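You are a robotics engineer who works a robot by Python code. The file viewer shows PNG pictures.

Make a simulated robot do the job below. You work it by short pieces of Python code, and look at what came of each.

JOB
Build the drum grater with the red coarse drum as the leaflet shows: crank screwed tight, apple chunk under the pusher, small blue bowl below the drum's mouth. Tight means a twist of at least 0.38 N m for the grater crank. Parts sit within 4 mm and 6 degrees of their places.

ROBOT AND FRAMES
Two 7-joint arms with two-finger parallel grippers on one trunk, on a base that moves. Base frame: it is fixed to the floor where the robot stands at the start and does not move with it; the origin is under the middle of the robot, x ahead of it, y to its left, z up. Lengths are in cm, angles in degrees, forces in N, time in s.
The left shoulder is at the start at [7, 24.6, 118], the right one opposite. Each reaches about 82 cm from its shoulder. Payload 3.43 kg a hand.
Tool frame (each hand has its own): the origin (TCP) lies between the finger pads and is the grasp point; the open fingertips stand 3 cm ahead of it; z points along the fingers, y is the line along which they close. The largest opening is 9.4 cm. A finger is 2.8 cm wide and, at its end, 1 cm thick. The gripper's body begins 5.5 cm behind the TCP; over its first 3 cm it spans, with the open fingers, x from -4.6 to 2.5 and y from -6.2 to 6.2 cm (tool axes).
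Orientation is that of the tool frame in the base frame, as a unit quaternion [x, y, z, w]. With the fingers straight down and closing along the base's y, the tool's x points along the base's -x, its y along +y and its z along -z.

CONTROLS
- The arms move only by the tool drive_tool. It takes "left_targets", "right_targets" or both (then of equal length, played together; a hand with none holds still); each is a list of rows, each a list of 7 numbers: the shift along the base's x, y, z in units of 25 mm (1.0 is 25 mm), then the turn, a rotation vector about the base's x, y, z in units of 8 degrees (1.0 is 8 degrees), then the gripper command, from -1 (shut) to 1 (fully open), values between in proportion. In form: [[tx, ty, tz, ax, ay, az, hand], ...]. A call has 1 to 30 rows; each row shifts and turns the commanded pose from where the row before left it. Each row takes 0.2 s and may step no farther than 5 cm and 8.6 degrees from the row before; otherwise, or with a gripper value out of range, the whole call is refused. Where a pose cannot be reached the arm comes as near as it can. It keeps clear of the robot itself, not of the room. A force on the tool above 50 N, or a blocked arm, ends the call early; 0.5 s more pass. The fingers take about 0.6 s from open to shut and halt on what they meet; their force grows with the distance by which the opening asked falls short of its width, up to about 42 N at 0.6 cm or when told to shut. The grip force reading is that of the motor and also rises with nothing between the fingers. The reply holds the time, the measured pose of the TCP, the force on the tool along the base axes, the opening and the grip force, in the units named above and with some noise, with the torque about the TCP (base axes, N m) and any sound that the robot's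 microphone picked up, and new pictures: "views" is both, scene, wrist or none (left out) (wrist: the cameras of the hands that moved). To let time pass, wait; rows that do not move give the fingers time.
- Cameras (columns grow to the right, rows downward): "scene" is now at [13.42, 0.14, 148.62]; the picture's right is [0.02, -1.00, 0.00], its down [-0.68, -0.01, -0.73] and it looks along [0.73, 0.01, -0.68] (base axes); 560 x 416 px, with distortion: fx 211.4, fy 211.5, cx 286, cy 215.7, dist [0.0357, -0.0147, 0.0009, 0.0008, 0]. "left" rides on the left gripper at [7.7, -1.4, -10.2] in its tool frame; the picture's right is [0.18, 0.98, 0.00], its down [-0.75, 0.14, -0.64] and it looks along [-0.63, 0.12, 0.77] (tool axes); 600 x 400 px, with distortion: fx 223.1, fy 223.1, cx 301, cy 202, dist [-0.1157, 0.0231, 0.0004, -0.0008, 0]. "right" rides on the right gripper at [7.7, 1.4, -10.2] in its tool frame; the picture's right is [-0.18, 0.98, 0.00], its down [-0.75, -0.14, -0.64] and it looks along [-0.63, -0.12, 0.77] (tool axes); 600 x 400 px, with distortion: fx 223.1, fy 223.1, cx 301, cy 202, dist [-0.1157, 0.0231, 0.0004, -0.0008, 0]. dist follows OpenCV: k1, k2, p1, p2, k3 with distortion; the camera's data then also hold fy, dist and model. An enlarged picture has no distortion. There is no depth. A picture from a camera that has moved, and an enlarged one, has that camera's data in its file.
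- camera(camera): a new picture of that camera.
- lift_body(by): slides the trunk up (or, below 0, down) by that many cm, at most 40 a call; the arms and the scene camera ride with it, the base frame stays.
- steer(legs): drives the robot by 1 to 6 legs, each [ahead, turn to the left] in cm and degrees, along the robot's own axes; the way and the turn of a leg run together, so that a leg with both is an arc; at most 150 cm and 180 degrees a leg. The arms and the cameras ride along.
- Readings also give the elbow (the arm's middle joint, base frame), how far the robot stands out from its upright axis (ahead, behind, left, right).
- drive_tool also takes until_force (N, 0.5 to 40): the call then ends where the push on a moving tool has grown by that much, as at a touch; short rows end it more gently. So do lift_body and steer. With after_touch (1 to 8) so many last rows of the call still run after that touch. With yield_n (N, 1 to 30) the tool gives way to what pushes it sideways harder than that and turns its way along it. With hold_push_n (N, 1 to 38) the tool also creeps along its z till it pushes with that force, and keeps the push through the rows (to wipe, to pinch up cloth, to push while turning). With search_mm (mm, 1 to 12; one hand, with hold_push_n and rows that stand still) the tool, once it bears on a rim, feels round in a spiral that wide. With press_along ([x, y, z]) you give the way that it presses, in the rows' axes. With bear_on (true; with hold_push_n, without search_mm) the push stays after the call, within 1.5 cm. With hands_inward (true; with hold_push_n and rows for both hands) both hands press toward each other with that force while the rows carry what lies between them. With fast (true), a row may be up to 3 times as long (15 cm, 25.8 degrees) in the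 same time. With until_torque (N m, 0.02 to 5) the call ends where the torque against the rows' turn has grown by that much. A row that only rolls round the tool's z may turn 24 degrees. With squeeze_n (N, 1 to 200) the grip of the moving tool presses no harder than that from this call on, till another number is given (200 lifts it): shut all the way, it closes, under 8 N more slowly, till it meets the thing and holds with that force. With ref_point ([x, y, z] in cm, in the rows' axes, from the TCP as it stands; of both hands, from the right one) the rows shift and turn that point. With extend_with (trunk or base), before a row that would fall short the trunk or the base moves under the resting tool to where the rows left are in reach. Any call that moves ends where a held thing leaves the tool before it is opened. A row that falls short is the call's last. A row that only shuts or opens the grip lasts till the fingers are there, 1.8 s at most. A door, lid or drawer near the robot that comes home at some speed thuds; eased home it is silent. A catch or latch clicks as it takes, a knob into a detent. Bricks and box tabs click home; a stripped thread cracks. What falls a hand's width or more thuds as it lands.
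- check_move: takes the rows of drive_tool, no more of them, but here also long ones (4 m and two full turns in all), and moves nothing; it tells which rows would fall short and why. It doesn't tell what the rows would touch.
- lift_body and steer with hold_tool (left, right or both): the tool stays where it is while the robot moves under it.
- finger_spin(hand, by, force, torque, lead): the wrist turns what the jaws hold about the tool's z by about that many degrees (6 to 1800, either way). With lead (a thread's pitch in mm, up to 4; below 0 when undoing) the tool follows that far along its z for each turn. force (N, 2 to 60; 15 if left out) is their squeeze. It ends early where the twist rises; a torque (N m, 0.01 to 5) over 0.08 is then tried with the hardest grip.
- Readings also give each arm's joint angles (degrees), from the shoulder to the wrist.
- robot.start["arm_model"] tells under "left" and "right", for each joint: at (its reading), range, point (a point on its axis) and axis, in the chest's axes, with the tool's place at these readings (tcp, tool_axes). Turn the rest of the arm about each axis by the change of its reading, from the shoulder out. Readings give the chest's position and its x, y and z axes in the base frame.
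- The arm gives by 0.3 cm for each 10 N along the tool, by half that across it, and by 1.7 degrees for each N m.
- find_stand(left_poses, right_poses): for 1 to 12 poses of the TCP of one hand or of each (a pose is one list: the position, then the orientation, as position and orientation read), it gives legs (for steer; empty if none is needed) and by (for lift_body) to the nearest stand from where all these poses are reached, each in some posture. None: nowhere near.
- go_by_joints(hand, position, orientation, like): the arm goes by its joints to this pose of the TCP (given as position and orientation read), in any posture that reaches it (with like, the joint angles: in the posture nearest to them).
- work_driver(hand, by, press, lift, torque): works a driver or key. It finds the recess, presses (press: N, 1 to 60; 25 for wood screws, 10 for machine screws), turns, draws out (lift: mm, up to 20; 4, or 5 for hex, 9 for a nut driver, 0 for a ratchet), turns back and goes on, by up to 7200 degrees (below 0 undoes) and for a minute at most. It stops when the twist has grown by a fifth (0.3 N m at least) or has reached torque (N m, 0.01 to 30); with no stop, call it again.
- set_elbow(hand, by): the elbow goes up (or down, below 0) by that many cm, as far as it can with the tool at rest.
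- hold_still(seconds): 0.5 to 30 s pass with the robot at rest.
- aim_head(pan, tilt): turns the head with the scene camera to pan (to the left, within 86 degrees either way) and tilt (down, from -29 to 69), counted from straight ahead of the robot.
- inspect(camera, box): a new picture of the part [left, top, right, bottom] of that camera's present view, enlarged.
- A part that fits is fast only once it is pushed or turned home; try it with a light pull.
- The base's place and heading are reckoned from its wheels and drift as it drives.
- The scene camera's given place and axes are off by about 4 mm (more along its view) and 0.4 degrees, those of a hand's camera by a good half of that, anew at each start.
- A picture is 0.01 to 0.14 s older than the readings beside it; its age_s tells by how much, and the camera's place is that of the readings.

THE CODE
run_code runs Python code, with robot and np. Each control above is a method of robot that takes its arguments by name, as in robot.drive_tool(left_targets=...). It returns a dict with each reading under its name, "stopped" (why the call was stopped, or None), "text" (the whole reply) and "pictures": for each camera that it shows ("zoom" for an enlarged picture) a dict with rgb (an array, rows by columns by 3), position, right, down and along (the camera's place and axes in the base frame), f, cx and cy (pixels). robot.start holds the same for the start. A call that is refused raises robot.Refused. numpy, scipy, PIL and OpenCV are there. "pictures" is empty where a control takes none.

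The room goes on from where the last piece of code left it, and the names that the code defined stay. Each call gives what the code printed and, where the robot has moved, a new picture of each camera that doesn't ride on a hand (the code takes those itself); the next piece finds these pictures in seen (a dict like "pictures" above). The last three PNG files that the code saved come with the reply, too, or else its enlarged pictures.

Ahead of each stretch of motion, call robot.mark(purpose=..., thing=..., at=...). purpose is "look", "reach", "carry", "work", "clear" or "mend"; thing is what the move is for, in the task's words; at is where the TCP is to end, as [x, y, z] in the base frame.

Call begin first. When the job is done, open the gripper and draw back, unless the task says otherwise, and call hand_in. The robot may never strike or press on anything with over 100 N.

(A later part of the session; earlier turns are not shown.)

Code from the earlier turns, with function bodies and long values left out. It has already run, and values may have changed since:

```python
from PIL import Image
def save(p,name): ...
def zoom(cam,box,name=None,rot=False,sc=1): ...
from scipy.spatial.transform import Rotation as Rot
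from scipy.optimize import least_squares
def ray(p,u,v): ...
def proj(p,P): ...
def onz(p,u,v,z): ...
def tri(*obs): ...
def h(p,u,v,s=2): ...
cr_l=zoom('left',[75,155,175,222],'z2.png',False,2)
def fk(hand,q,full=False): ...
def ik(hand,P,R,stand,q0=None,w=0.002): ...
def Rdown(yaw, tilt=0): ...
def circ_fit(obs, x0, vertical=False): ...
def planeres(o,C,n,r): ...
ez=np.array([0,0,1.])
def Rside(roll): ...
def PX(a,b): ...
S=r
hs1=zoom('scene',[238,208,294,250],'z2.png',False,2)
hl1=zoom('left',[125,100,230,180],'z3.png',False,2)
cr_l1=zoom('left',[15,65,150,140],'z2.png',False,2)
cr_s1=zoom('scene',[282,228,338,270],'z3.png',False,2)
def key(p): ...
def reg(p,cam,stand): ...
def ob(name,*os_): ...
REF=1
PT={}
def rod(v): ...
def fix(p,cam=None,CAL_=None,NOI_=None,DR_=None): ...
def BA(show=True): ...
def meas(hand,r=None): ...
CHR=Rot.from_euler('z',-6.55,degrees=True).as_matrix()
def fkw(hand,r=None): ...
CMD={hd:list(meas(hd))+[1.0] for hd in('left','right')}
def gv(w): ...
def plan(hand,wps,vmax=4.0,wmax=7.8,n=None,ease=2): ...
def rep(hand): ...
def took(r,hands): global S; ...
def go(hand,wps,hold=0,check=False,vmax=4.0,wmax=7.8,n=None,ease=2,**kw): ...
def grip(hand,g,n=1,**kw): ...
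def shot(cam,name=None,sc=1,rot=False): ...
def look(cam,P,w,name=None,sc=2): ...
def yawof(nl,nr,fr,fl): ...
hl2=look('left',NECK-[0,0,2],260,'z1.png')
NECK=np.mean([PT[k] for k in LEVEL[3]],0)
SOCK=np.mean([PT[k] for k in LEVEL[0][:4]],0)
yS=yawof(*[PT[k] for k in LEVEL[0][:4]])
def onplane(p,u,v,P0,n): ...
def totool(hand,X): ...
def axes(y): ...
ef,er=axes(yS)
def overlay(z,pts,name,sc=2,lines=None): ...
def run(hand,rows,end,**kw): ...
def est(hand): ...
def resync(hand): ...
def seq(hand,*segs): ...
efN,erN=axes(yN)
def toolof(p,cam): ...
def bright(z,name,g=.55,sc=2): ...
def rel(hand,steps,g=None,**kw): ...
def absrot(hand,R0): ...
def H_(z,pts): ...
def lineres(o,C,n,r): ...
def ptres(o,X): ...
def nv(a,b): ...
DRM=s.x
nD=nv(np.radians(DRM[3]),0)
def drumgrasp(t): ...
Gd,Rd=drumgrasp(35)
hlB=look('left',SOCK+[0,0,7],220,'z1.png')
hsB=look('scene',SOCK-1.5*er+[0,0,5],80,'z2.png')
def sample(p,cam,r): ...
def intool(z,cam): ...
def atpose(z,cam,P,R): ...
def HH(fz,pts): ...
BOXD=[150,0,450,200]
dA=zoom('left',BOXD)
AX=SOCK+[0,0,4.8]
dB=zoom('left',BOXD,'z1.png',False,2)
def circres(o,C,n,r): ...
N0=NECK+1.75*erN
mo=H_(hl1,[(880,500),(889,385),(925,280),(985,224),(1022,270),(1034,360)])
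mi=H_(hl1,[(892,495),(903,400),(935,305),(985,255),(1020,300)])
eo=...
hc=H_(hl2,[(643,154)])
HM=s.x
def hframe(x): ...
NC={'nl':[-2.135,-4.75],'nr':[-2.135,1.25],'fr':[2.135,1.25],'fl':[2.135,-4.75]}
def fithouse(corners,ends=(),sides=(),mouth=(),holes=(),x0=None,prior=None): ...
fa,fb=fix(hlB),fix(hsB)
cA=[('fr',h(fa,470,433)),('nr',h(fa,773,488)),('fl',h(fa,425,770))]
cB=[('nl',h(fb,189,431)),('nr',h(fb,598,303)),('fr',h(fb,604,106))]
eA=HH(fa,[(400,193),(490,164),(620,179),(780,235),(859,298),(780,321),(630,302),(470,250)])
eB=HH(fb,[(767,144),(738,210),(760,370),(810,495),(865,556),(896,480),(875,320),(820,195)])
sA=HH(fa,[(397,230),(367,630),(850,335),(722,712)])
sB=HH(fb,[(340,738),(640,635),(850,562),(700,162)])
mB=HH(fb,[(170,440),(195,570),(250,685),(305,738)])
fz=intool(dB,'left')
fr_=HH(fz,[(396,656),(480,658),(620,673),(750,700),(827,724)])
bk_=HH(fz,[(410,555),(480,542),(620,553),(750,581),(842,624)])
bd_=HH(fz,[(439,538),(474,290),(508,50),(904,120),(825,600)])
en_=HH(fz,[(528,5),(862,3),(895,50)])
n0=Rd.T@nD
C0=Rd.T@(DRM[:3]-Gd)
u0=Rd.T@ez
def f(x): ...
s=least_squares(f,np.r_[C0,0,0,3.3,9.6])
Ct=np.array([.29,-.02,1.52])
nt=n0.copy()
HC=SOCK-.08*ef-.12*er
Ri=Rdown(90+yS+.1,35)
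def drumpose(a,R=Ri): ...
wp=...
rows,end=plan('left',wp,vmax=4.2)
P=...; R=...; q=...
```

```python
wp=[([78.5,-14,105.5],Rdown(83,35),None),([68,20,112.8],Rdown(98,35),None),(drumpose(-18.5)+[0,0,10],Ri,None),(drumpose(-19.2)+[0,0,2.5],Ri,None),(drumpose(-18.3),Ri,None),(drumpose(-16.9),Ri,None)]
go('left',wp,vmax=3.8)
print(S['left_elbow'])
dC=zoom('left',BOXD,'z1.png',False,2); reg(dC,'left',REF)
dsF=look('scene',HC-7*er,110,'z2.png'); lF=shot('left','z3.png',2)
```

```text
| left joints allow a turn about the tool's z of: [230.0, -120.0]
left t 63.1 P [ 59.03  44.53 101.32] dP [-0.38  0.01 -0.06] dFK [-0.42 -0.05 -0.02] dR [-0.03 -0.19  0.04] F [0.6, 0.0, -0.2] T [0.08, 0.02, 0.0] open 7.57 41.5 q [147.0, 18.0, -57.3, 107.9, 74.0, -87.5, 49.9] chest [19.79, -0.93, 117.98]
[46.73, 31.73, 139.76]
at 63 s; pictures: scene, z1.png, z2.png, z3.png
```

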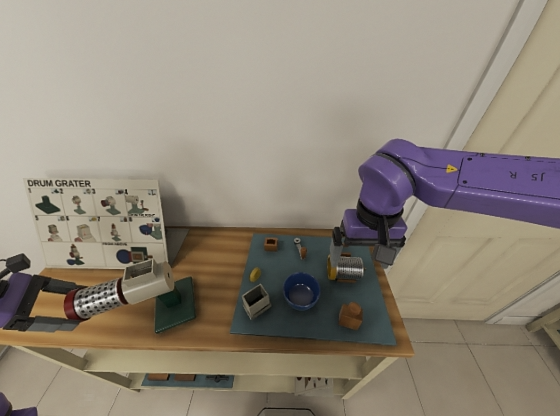

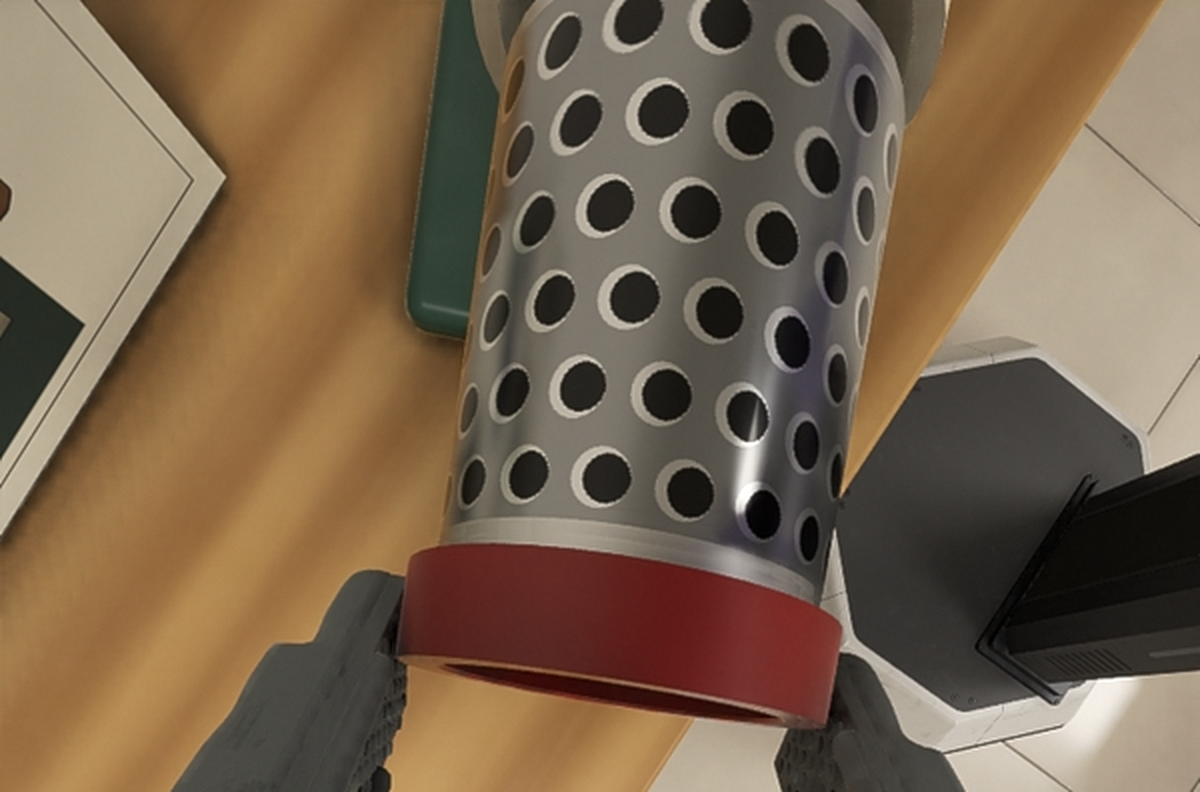

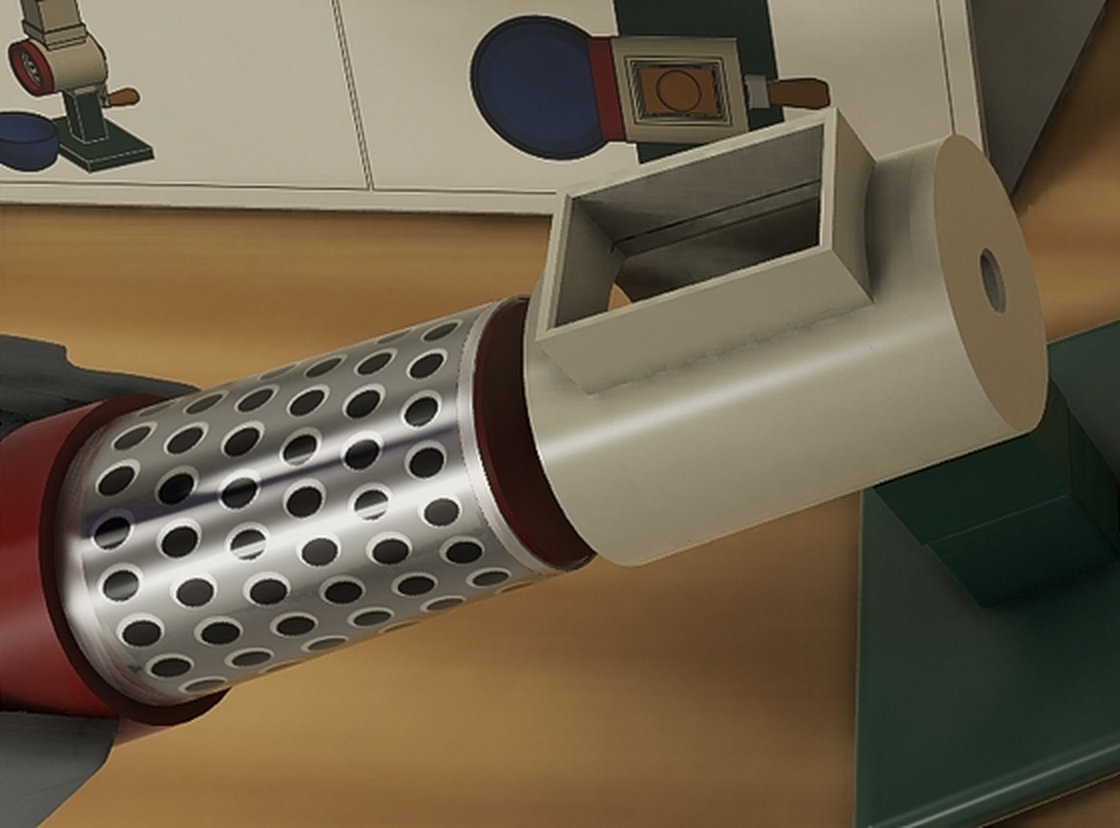

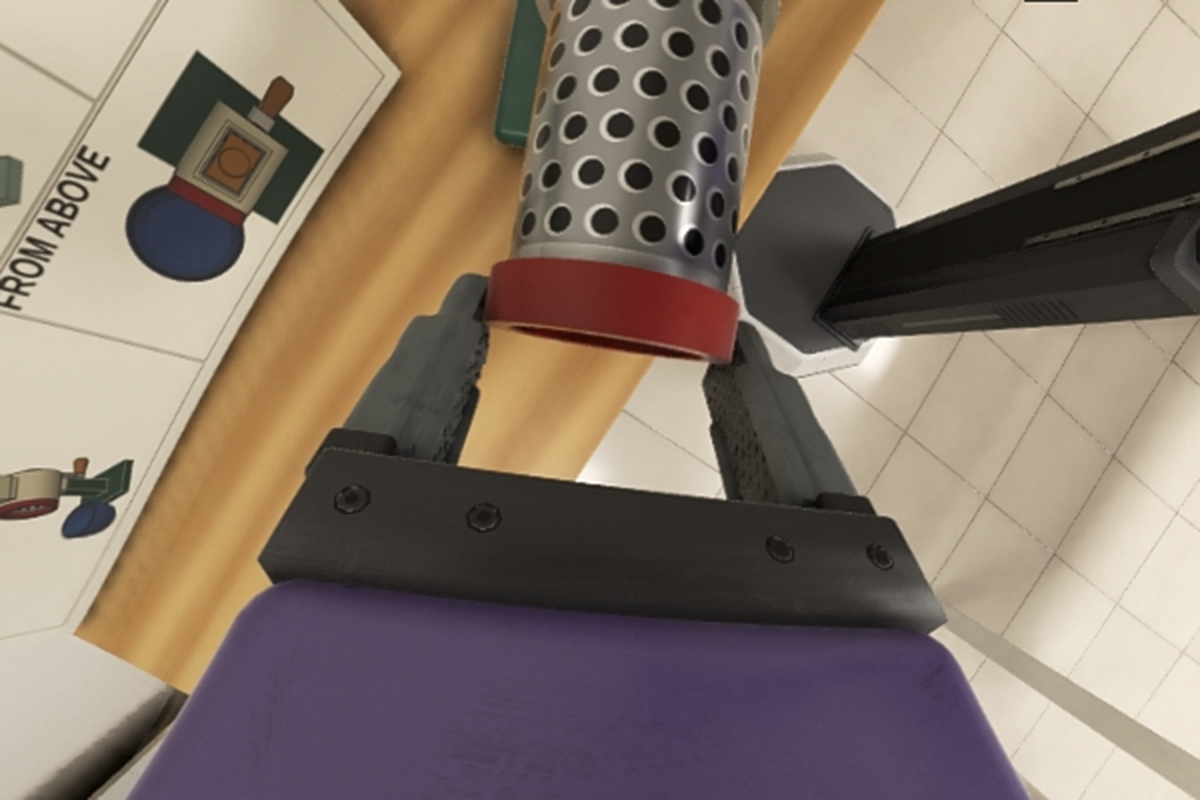

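```python
dsG=look('scene',HC-7*er,60,'z1.png'); dlG=zoom('left',[250,0,410,60],'z2.png',False,2); reg(dlG,'left',REF)
dsH=look('scene',HC-13*er,80,'z3.png')
print(np.abs(dC['rgb'].astype(int)-dB['rgb'])[20:260,270:360].mean())
```

```text
22.37987654320988
at 63 s; pictures: z1.png, z2.png, z3.png
```

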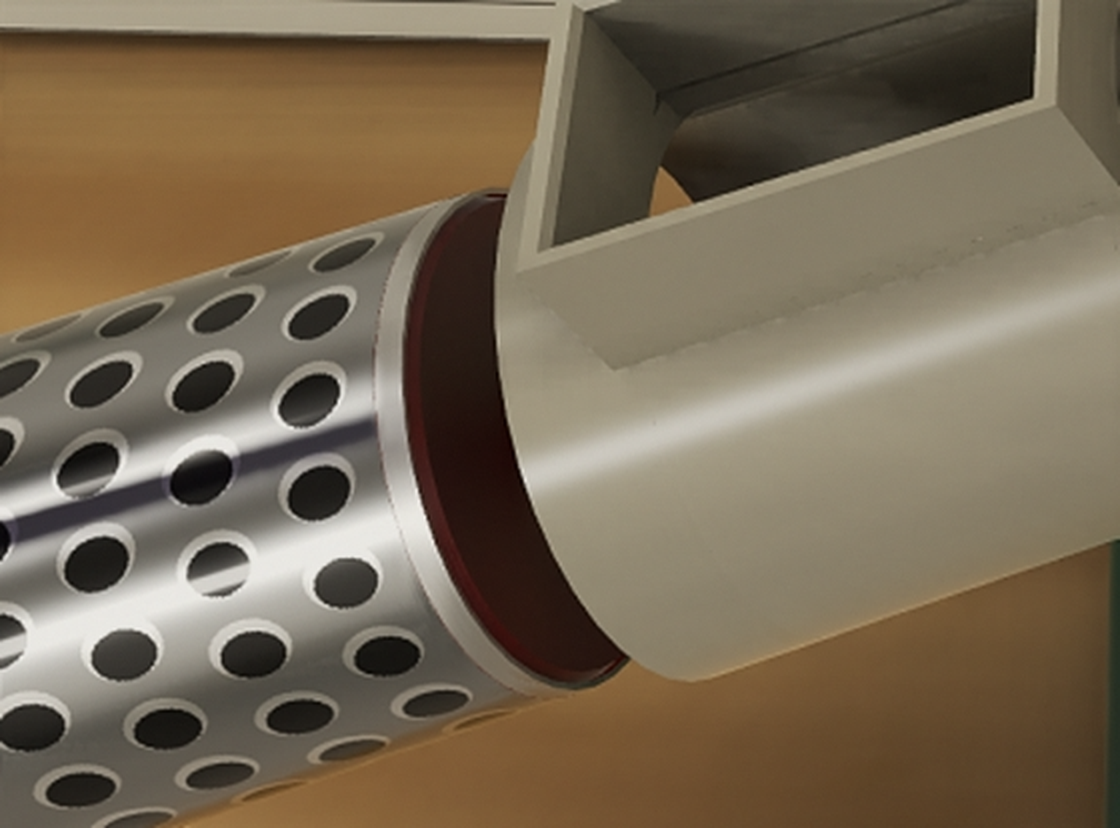

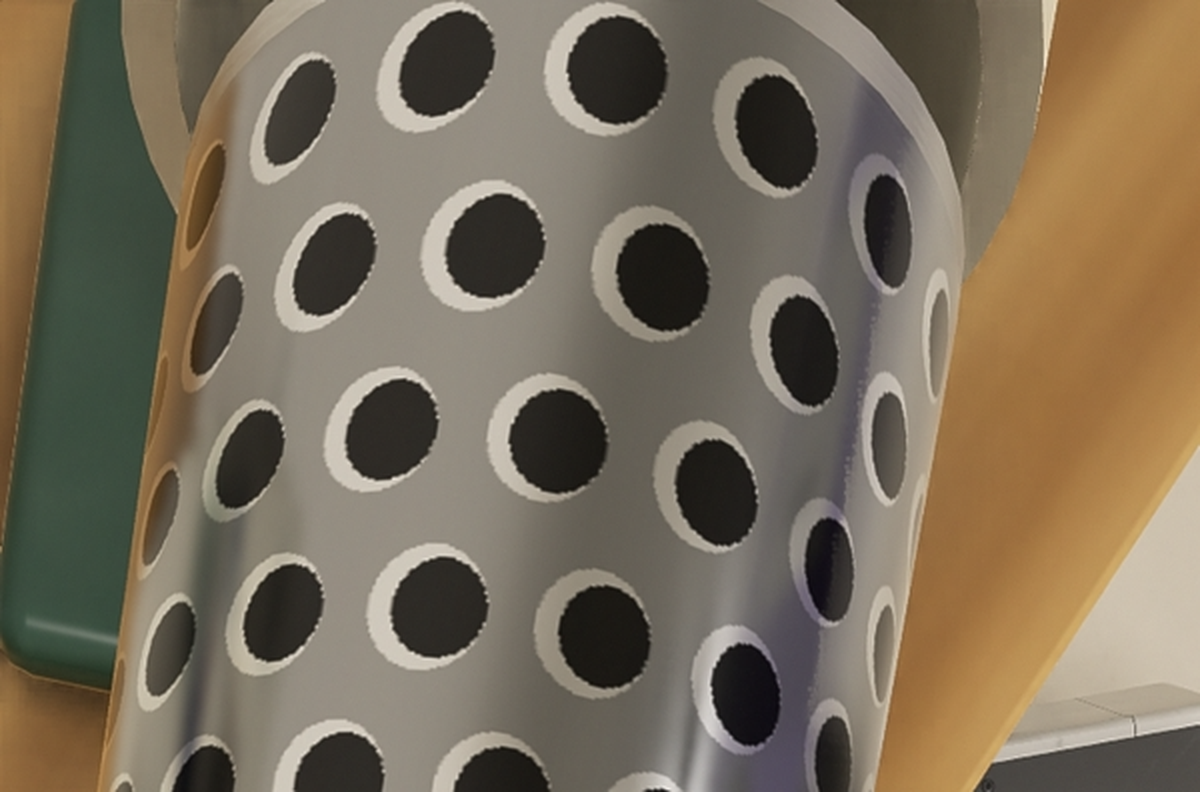

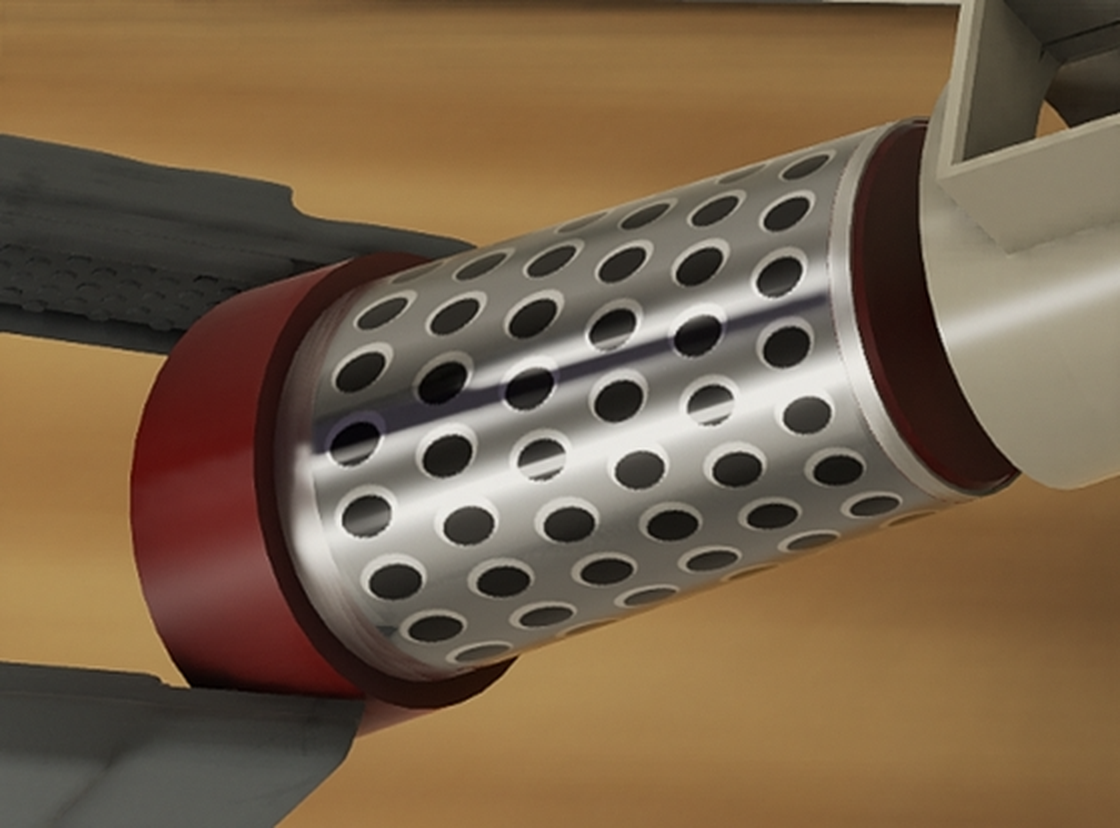

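```python
fF,fG,fH=fix(dsF),fix(dsG),fix(dsH)
cs=[('nl',h(fF,535,343)),('nr',h(fF,832,248)),('fr',h(fF,835,108)),('fl',h(fF,557,193)),('nl',h(fG,516,271)),('nr',h(fG,1056,105))]
HX2=fithouse(cs,HH(fF,[(955,134),(934,200),(965,345),(1028,432),(1048,370),(1020,225)]),HH(fF,[(650,564),(860,491),(1010,437),(910,147)])+HH(fG,[(720,676),(900,614),(1100,545)]),HH(fG,[(510,185),(495,310),(516,445),(570,585),(630,658)]),HH(fF,[(993,282)]),prior=lambda x:[(x[2]-100.3)*.5])
C2,R2=hframe(HX2)
bd=HH(fG,[(20,331),(250,260),(440,201),(540,696),(350,765),(200,819)])+HH(fH,[(460,254),(680,186),(870,127),(530,653),(750,574),(950,501)])
en=HH(fG,[(403,380),(420,258),(460,203),(425,520),(490,640),(540,678)])
bk=HH(fH,[(253,460),(280,335),(340,268),(400,251),(275,570),(340,670),(420,708),(490,687)]); frt=HH(fH,[(131,490),(155,378),(210,313),(150,605),(185,680)])
def f(x):
    C=C2+R2@x[:3]; n=R2@[x[3],1,x[4]]; n/=np.linalg.norm(n)
    return np.r_[[circres(o,C,n,3.8) for o in frt],[circres(o,C+1.6*n,n,3.8) for o in bk],[lineres(o,C,n,x[5]) for o in bd],[circres(o,C+x[6]*n,n,x[5]) for o in en]]
s=least_squares(f,[0,-16.9,0,0,0,3.3,9.6],loss='soft_l1',f_scale=.04); print('drum in housing (scene)',s.x,np.degrees(s.x[3:5]),'end off',s.x[[0,2]]+9.6*s.x[3:5],s.fun)
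vd=R2.T@(C2-fF['position']); m=np.array([-vd[2],vd[0]]); m/=np.linalg.norm(m); print('well seen dir (f,z)',m,'ring',m@s.x[[0,2]],'end',m@(s.x[[0,2]]+9.6*s.x[3:5]))
fz=intool(dlG,'left'); mo_=HH(fz,[(122,10),(130,85),(148,150),(174,208),(1044,20),(1036,115),(1008,205),(972,267)]); mi_=HH(fz,[(175,30),(180,90),(190,130),(980,30),(977,130),(965,180)])
bd2=HH(fz,[(180,200),(140,490),(102,770),(964,250),(924,520),(880,780)])
def g(x):
    n=n0+x[3]*np.array([0,1,0]); n/=np.linalg.norm(n); C=x[:3]; M_=C+x[6]*n+x[7]*np.array([0,1,0])+x[8]*u0
    return np.r_[[circres(o,C,n,3.8) for o in fr_],[circres(o,C+1.6*n,n,3.8) for o in bk_],[lineres(o,C,n,x[4]) for o in bd_+bd2],[circres(o,C+x[5]*n,n,x[4]) for o in en_],[circres(o,M_,n0,3.88) for o in mo_],[circres(o,M_,n0,x[9]) for o in mi_]]
s2=least_squares(g,np.r_[Ct,0,3.3,9.6,11,0,0,3.42]); print(s2.x,np.degrees(s2.x[3]),s2.fun); print('tool y in ef',Ri[:,1]@ef)
P,R=meas('left'); print('by readings',R2.T@(P+R@Ct-C2),np.degrees(R2.T@R@n0))
```

```text
house: off ef,er,z [ -0.1   -0.09 100.33] rot about ef,er,z [-0.09  0.15  0.18] rms 0.019
drum in housing (scene) [ -0.1  -16.73   0.06  -0.01   0.01   3.33   9.59] [-0.47  0.37] end off [-0.18  0.12] [-0.   -0.03  0.02  0.01 -0.03 -0.01  0.    0.02 -0.01  0.01  0.01 -0.01  0.01 -0.   -0.   -0.   -0.07 -0.02  0.02  0.02  0.02  0.02  0.07  0.01 -0.06  0.02
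  0.02  0.05 -0.02 -0.03 -0.01]
well seen dir (f,z) [0.78 0.63] ring -0.041322840003546545 end -0.06327615997242869
[ 0.26 -0.03  1.68  0.    3.37  9.57 10.8  -0.17 -0.02  3.43] 0.16871580716560916 [ 0.02 -0.    0.05  0.01  0.01  0.02 -0.01 -0.01 -0.03 -0.02  0.01 -0.   -0.02 -0.04  0.05 -0.01 -0.   -0.   -0.04  0.02  0.03  0.   -0.01  0.01 -0.   -0.
  0.    0.01  0.   -0.01 -0.   -0.01  0.   -0.   -0.01 -0.    0.    0.01]
tool y in ef -0.9999984769132879
by readings [ -0.28 -17.05  -0.06] [-0.03 57.3  -0.01]
at 63 s; pictures: none, as the robot has not moved
```

```python
ax=R2[:,1].copy(); ax[2]=0; ax/=np.linalg.norm(ax)
robot.mark(purpose='work',thing='red coarse drum',at=(meas('left')[0]+9.2*ax).tolist())
P_pre=meas('left')[0]
rel('left',[(.6*ax+.19*ef-.06*ez,0,2),(1.3*ax,0,5),(5.8*ax,0,12),(1.55*ax,0,7)],until_force=3)
print((meas('left')[0]-P_pre)@R2)
dsI=look('scene',HC-4*er,100,'z1.png'); dlI=zoom('left',BOXD,'z2.png',False,2); reg(dlI,'left',REF)
```

```text
STOPPED: stopped in row 17 (left hand): the force on the tool changed by as much as was asked; the commanded pose now lies on the row's line, as far along as the tool got
  | left joints allow a turn about the tool's z of: [240.0, -120.0]
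  | stopped in row 17 (left hand): the force on the tool changed by as much as was asked; the commanded pose now lies on the row's line, as far along as the tool got
left t 67.1 P [ 61.25  39.04 101.31] dP [-1.13  3.28 -0.01] dFK [-1.14  3.12 -0.  ] dR [-0.17 -0.26 -0.12] F [-0.7, -1.1, 0.1] T [0.02, 0.03, -0.05] open 7.57 42.1 q [147.5, 11.2, -51.0, 114.0, 77.0, -82.9, 50.9] chest [19.76, -0.92, 118.0]
[ 0.46  5.9  -0.02]
at 67 s; pictures: scene, z1.png, z2.png
```

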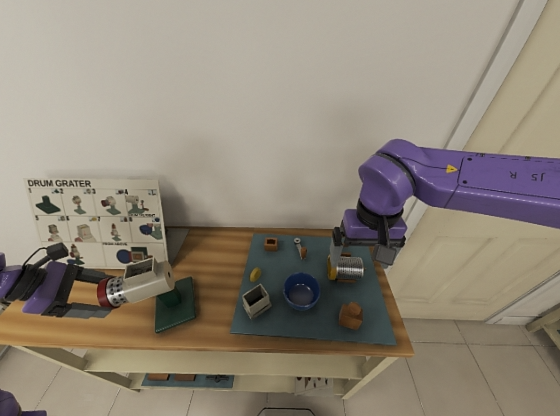

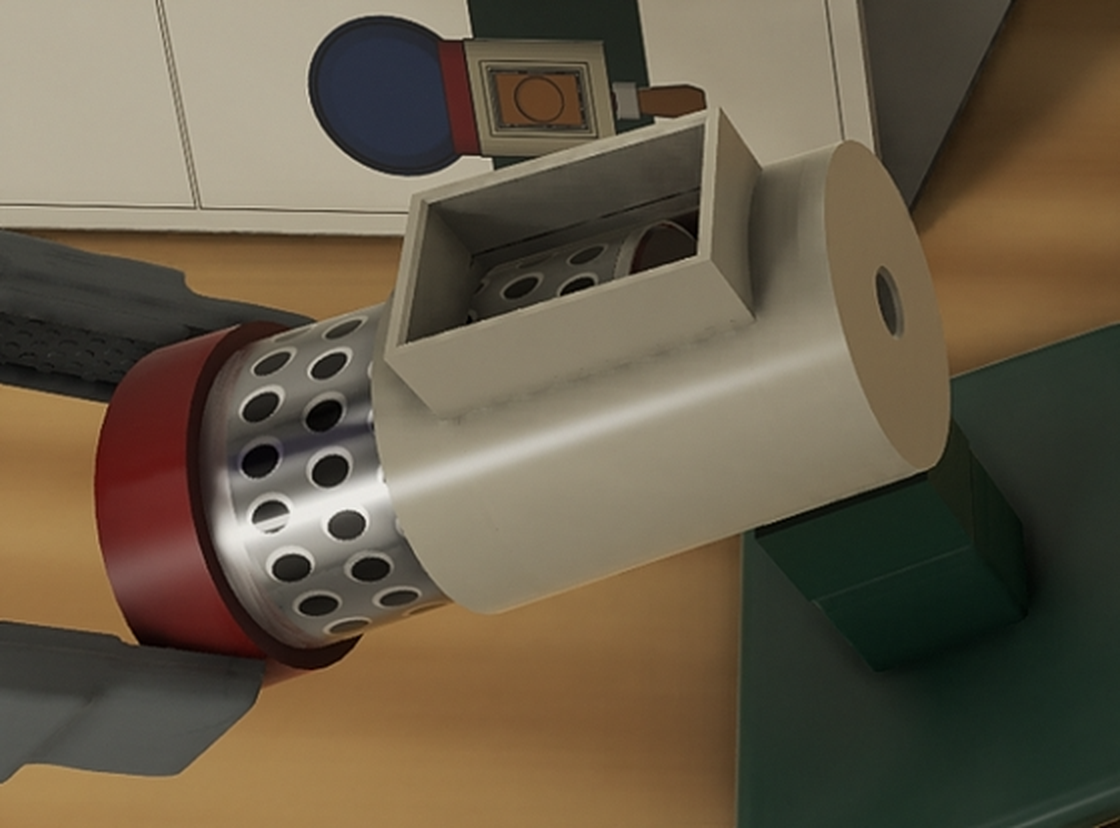

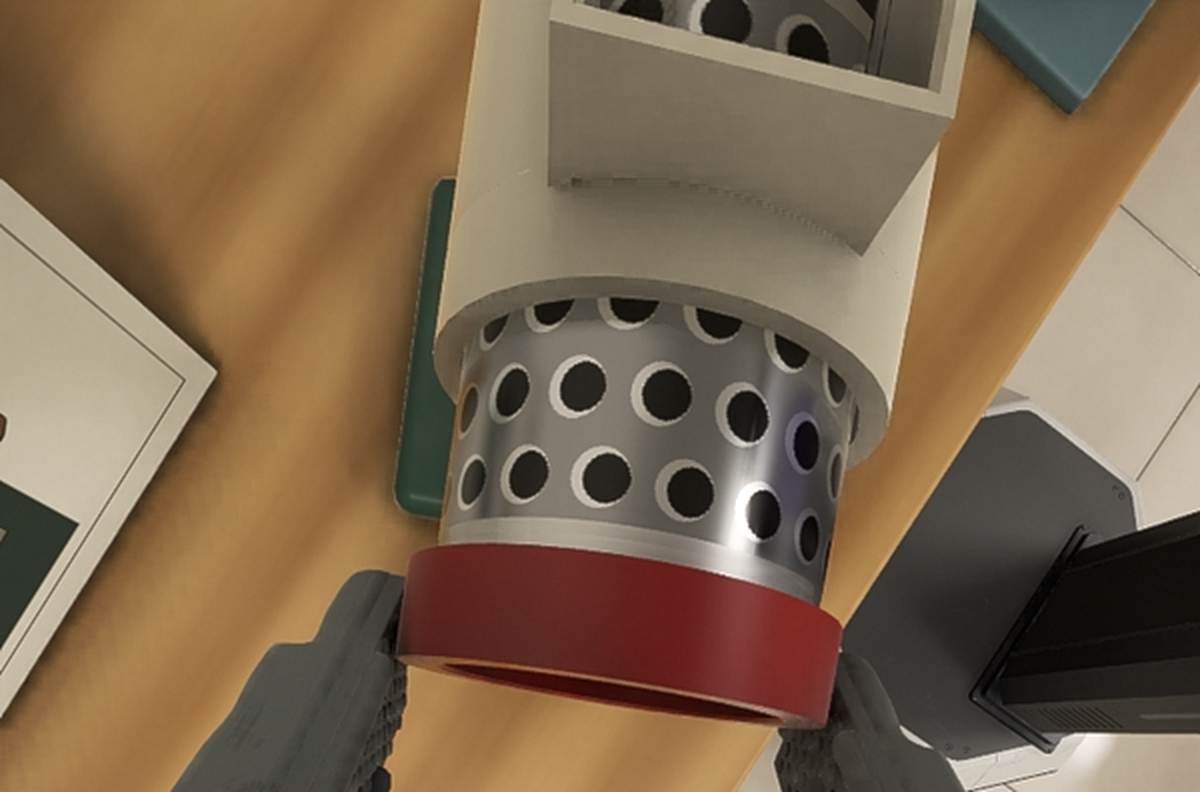

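```python
fI=fix(dsI)
cs=[('nl',h(fI,384,358)),('nr',h(fI,712,258)),('fr',h(fI,720,107)),('fl',h(fI,412,197))]
_=fithouse(cs,HH(fI,[(851,140),(825,215),(857,370),(922,470),(950,400),(920,240)]),HH(fI,[(505,611),(720,538),(900,477),(800,155)]),HH(fI,[(373,400),(400,515),(450,598)]),HH(fI,[(890,303)]),prior=lambda x:[(x[2]-100.3)*.5])
print([onz(*h(fI,812,603),PT['s_mid'][2])-PT['s_mid'],onz(*h(fF,924,544),PT['s_mid'][2])-PT['s_mid']])
fz=intool(dlI,'left'); 
def relfit(fz,cn,mo_,sd):
    def g(x):
        R=rod(np.radians(x[3:]))@np.eye(3); B=np.stack([[0,-1,0],n0,u0],1); C=np.array([.26,-.03,1.68])+B@x[:3]; R=B@R; n=R[:,1]
        return np.concatenate([ptres(o,C+R@np.r_[NC[k],HM[0]]) for k,o in cn]+[[circres(o,C+HM[1]*n,n,HM[3]) for o in mo_],[lineres(o,C,n,HM[3]) for o in sd]])
    s=least_squares(g,[0,11,0,0,0,0]); print('housing rel. to drum front (f,a,z; rot)',s.x,np.sqrt((s.fun**2).mean()))
relfit(fz,[('fl',h(fz,551,18)),('nl',h(fz,951,120))],HH(fz,[(437,340),(480,298),(600,276),(720,291),(830,338),(887,400)]),HH(fz,[(478,20),(448,250),(934,170),(895,380)]))
```

```text
house: off ef,er,z [  0.1   -0.02 100.31] rot about ef,er,z [ 0.07 -1.26 -0.35] rms 0.017
[array([-0.09, -0.05,  0.  ]), array([-0.01,  0.02,  0.  ])]
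housing rel. to drum front (f,a,z; rot) [-0.07 10.84 -0.05 -0.68  1.63  0.34] 0.011481631959597158
at 67 s; pictures: none, as the robot has not moved
```

```python
rel('left',[(.3*ax-.2*ef,0,2),(3.1*ax,0,13)],until_force=3.5)
print((meas('left')[0]-P_pre)@R2)
dsI=look('scene',HC-2*er,90,'z1.png'); dlI=zoom('left',BOXD,'z2.png',False,2); reg(dlI,'left',REF)
```

```text
| left joints allow a turn about the tool's z of: [240.0, -120.0]
left t 70.5 P [ 62.02  35.7  101.24] dP [-0.07 -0.04 -0.07] dFK [ 0.05 -0.15 -0.02] dR [ 0.13  0.18 -0.04] F [-0.6, 0.7, -0.8] T [0.06, 0.01, 0.01] open 7.57 42.6 q [148.7, 7.6, -47.0, 117.6, 78.2, -79.4, 51.5] chest [19.75, -0.92, 118.0]
[ 0.18  9.32 -0.1 ]
at 71 s; pictures: scene, z1.png, z2.png
```

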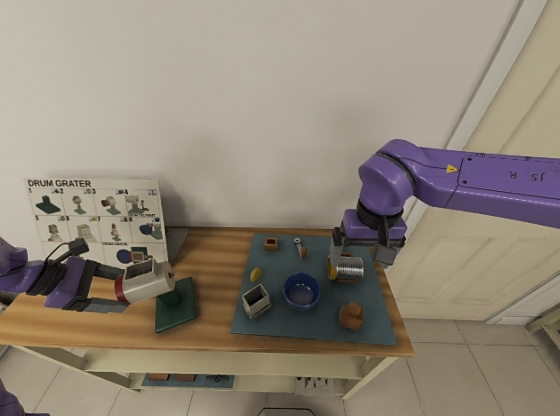

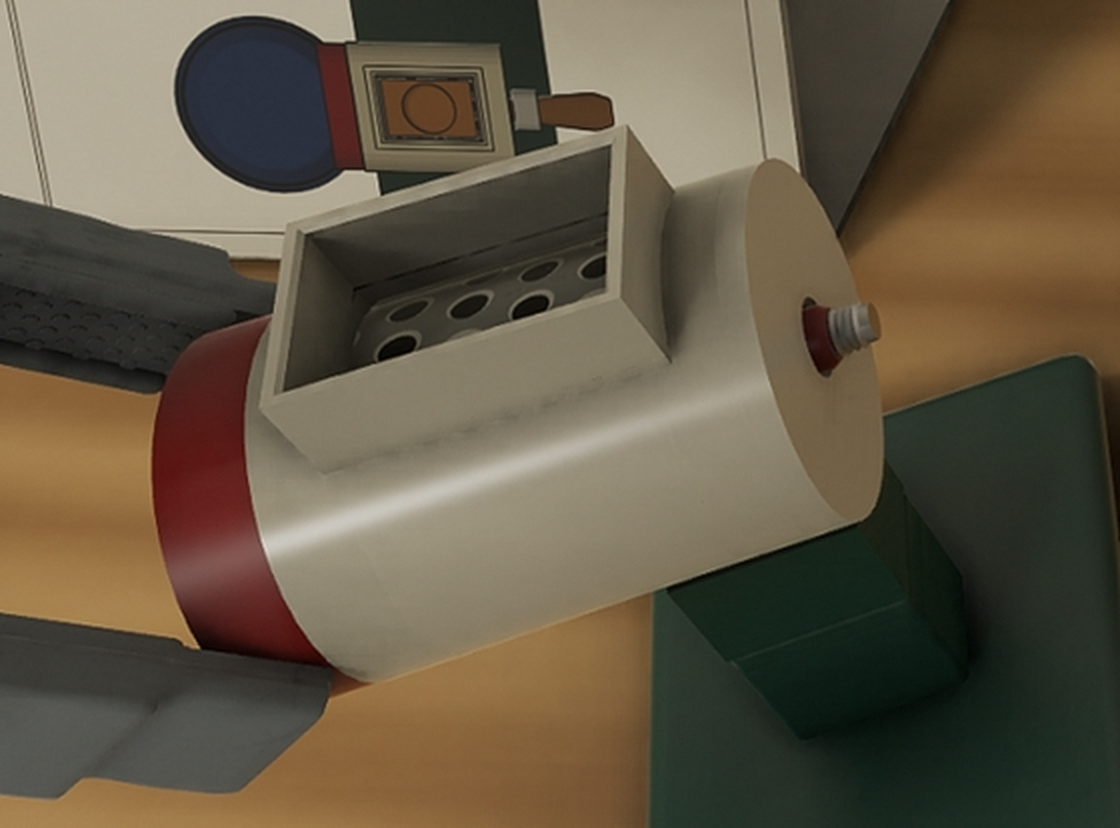

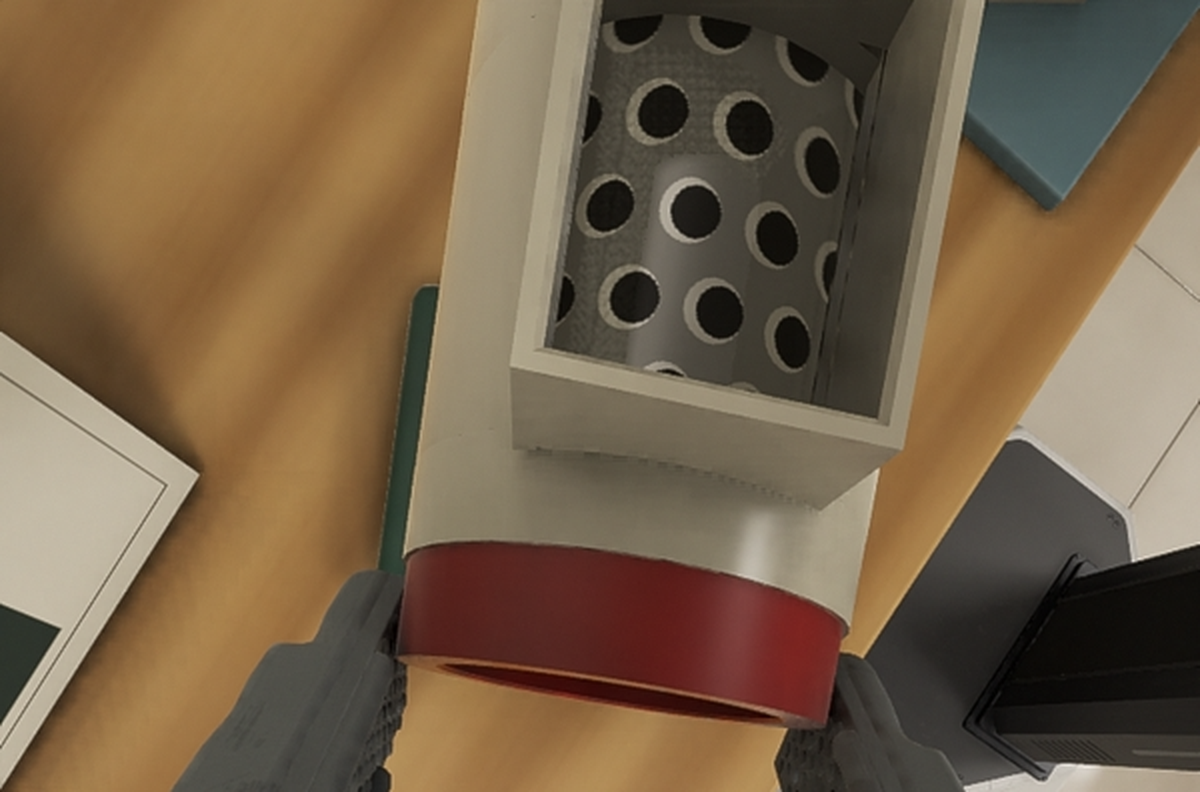

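```python
def T3(*os_): return tri(*[h(fix(p),u,v) for p,u,v in os_])
print('arm L',T3((cr_s1,296,319),(cr_l1,1095,549),(cr_l,595,470)),'arm R',T3((cr_s1,358,307),(cr_l1,1044,555),(cr_l,535,469)))
HUB=PT['hub'].copy(); HND=PT['handle'].copy(); d=HUB-HND; yC=np.degrees(np.arctan2(d[1],d[0])); print(HUB,HND,yC,np.linalg.norm(d[:2]),PT['pb_n'],PT['blk_br'])
Gc=np.array([HUB[0],HUB[1],87.2+3.0+.12])
for y in (yC,yC-15):
    rows,end=plan('right',[(Gc+[-3,-1,9],Rdown(y),gv(5)),(Gc,Rdown(y),gv(5))]); print(y,len(rows),robot.check_move(right_targets=rows)['text'])
ST=(19.8,-1.1,-6.55,118)
for q0 in ([100,-10,20,35,150,75,-150],[100,0,50,35,100,80,-160],[104,-17,14,40,10,-75,31],[104,-20,-20,30,-150,75,-100]):
    print(ik('right',Gc,Rdown(yC),ST,q0))
```

```text
arm L (array([ 82.55, -11.33,  87.9 ]), [0.05, 0.03, 0.04]) arm R (array([ 82.75, -12.54,  87.91]), [0.08, 0.04, 0.04])
[ 83.77 -11.72  88.58] [ 76.41 -12.83  92.63] 8.568862156217282 7.441075151931155 [57.41  4.78 87.19] [80.53 -3.9  87.19]
8.568862156217282 12 right hand would fall short: row 8, 9 (row 8: joint 7 at its end (1 is at the shoulder); short by 3.9 cm and 2.0 degrees; another posture of the arm reaches the last pose; with extend_with the robot looks for a place from which the rows are in reach)
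-6.431137843782718 12 right hand would fall short: row 11 (row 11: joint 7 at its end (1 is at the shoulder); short by 0.5 cm and 0.0 degrees; another posture of the arm reaches the last pose; with extend_with the robot looks for a place from which the rows are in reach)
(array([  94.96,    0.87,   58.43,   47.93,   90.13,   78.88, -172.  ]), np.float64(2.4277012658025288))
(array([  94.92,    0.89,   58.53,   47.93,   90.  ,   78.93, -172.  ]), np.float64(2.427689352725115))
(array([ 95.21, -17.37,  13.96,  24.84,  11.1 , -83.87,  32.01]), np.float64(0.0022225080143521924))
(array([  79.48,  -23.  ,  -51.44,    2.  , -164.  ,   84.58, -172.  ]), np.float64(9.671453811559402))
at 71 s; pictures: scene
```

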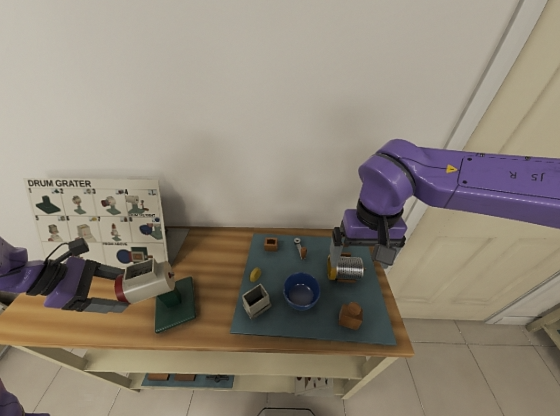

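```python
TOOLPTS=np.array([[x,y,z] for x in(-1.4,1.4) for y in(-5.8,5.8) for z in(3,)]+[[x,y,z] for x in(-4.6,2.5) for y in(-6.2,6.2) for z in(-5.5,-9)]+[[10,y,z] for y in(-3.5,3.5) for z in(-9,-13)])
CH=np.array([19.8,-1.1,118.05])
def simj(hand,q0,q1,n=11,show=False):
    mx=-1e9;mz=1e9
    for u in np.linspace(0,1,n):
        p,R,pts=fk(hand,np.array(q0)*(1-u)+np.array(q1)*u,True); P=CH+CHR@p; R=CHR@R; X=P+TOOLPTS@R.T
        w=(X[:,0]-(93.55+.122*X[:,1])).max(); mx=max(mx,w); mz=min(mz,X[:,2].min())
        if show: print(round(u,1),P,R[:,2],'wall',round(w,1),'zmin',X[:,2].min().round(1),'elbow',CH+CHR@pts[3])
    return round(mx,1),round(mz,1)
qn=S['right_joint angles']
for T in ([83.8,-11.7,97],[80,-12.5,100],[76,-14,102],[72,-15,104]):
    q,e=ik('right',T,Rdown(yC),ST,[115,-5,20,55,5,-80,35]); print(T,q.round(0),round(e,2),simj('right',qn,q,41))
q,e=ik('right',[76,-14,102],Rdown(yC),ST,[115,-5,20,55,5,-80,35]); simj('right',qn,q,11,True)
```

```text
[83.8, -11.7, 97] [105. -14.  22.  32.   7. -88.  36.] 0.0 (np.float64(5.6), np.float64(93.5))
[80, -12.5, 100] [120.  -9.  26.  57.   2. -78.  36.] 0.0 (np.float64(0.2), np.float64(96.6))
[76, -14, 102] [131.  -5.  25.  74.   2. -71.  34.] 0.0 (np.float64(-3.5), np.float64(98.6))
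[72, -15, 104] [140.  -1.  26.  86.  -0. -68.  35.] 0.0 (np.float64(-6.6), np.float64(100.5))
0.0 [ 57.53 -20.43 113.51] [-0.  0. -1.] wall -28.8 zmin 110.5 elbow [ 35.97 -45.93 135.92]
0.1 [ 66.13 -20.56 113.13] [ 0.32 -0.03 -0.95] wall -21.4 zmin 109.5 elbow [ 37.54 -44.18 136.61]
0.2 [ 73.58 -19.82 114.24] [ 0.58 -0.02 -0.81] wall -13.6 zmin 109.9 elbow [ 39.07 -42.33 137.11]
0.3 [ 79.26 -17.79 115.99] [ 0.76  0.07 -0.65] wall -8.3 zmin 111.1 elbow [ 40.52 -40.38 137.43]
0.4 [ 82.82 -14.52 117.34] [ 0.84  0.22 -0.5 ] wall -5.4 zmin 112.1 elbow [ 41.9  -38.35 137.57]
0.5 [ 84.19 -10.6  117.33] [ 0.81  0.4  -0.43] wall -3.6 zmin 111.9 elbow [ 43.17 -36.25 137.53]
0.6 [ 83.66  -7.09 115.5 ] [ 0.69  0.56 -0.46] wall -4.1 zmin 109.9 elbow [ 44.33 -34.09 137.32]
0.7 [ 81.8   -5.13 112.  ] [ 0.51  0.63 -0.59] wall -6.4 zmin 106.2 elbow [ 45.36 -31.89 136.95]
0.8 [ 79.38  -5.62 107.68] [ 0.3   0.56 -0.77] wall -8.2 zmin 102.0 elbow [ 46.26 -29.66 136.43]
0.9 [ 77.24  -8.78 103.89] [ 0.12  0.34 -0.93] wall -9.2 zmin 99.0 elbow [ 46.99 -27.42 135.77]
1.0 [ 76.   -14.   102.05] [-0. -0. -1.] wall -9.7 zmin 99.0 elbow [ 47.57 -25.17 134.99]
at 71 s; pictures: none, as the robot has not moved
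```

```python
robot.mark(purpose='reach',thing='grater crank',at=Gc.tolist())
T=[72,-15,104]; q,e=ik('right',T,Rdown(yC),ST,[115,-5,20,55,5,-80,35])
r=robot.go_by_joints(hand='right',position=T,orientation=Rot.from_matrix(Rdown(yC)).as_quat().tolist(),like=q.round(1).tolist())
CMD['right']=[np.array(T,float),Rdown(yC),1.]; took(r,['right','left'])
crA=look('right',HUB-[3,0,0],150,'z1.png')
rows,end=plan('right',[(Gc+[-1,0,7],None,gv(5)),(Gc,None,gv(5))]); print(robot.check_move(right_targets=rows)['text'])
if not r['stopped']:
    go('right',[(Gc+[-2.5,-.5,8],None,gv(5.5)),(Gc+[0,0,4],None,gv(5))],vmax=3.5)
    crB=look('right',HUB-[2,0,0],200,'z2.png'); csB=look('scene',HUB+[-2,0,2],60,'z3.png')
```

```text
right t 74.4 P [ 72.03 -15.02 103.96] dP [ 0.03 -0.02 -0.04] dFK [0.06 0.03 0.08] dR [ 0.12 -0.11  0.15] F [-0.1, -0.3, -0.8] T [-0.01, 0.03, -0.03] open 9.4 0.0 q [140.5, -2.1, 25.4, 86.4, 1.4, -67.2, 33.9] chest [19.76, -0.91, 117.95]
left t 74.4 P [ 62.03  35.69 101.25] dP [-0.06 -0.05 -0.06] dFK [-0.01  0.    0.05] dR [ 0.13  0.18 -0.04] F [-1.0, 0.4, -0.2] T [0.1, 0.0, -0.01] open 7.57 41.8 q [148.8, 7.5, -47.1, 117.7, 78.2, -79.5, 51.6] chest [19.76, -0.91, 117.95]
every row is in reach
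  | right joints allow a turn about the tool's z of: [140.0, -220.0]
right t 76.5 P [ 83.77 -11.6   94.35] dP [-0.    0.12  0.03] dFK [-0.01  0.16  0.01] dR [-0.24  0.1   0.04] F [-0.5, 0.6, 0.3] T [0.0, 0.03, 0.03] open 5.02 0.0 q [101.0, -15.2, 21.6, 29.5, 5.8, -86.5, 35.1] chest [19.75, -0.91, 117.95]
at 76 s; pictures: scene, z1.png, z2.png, z3.png
```

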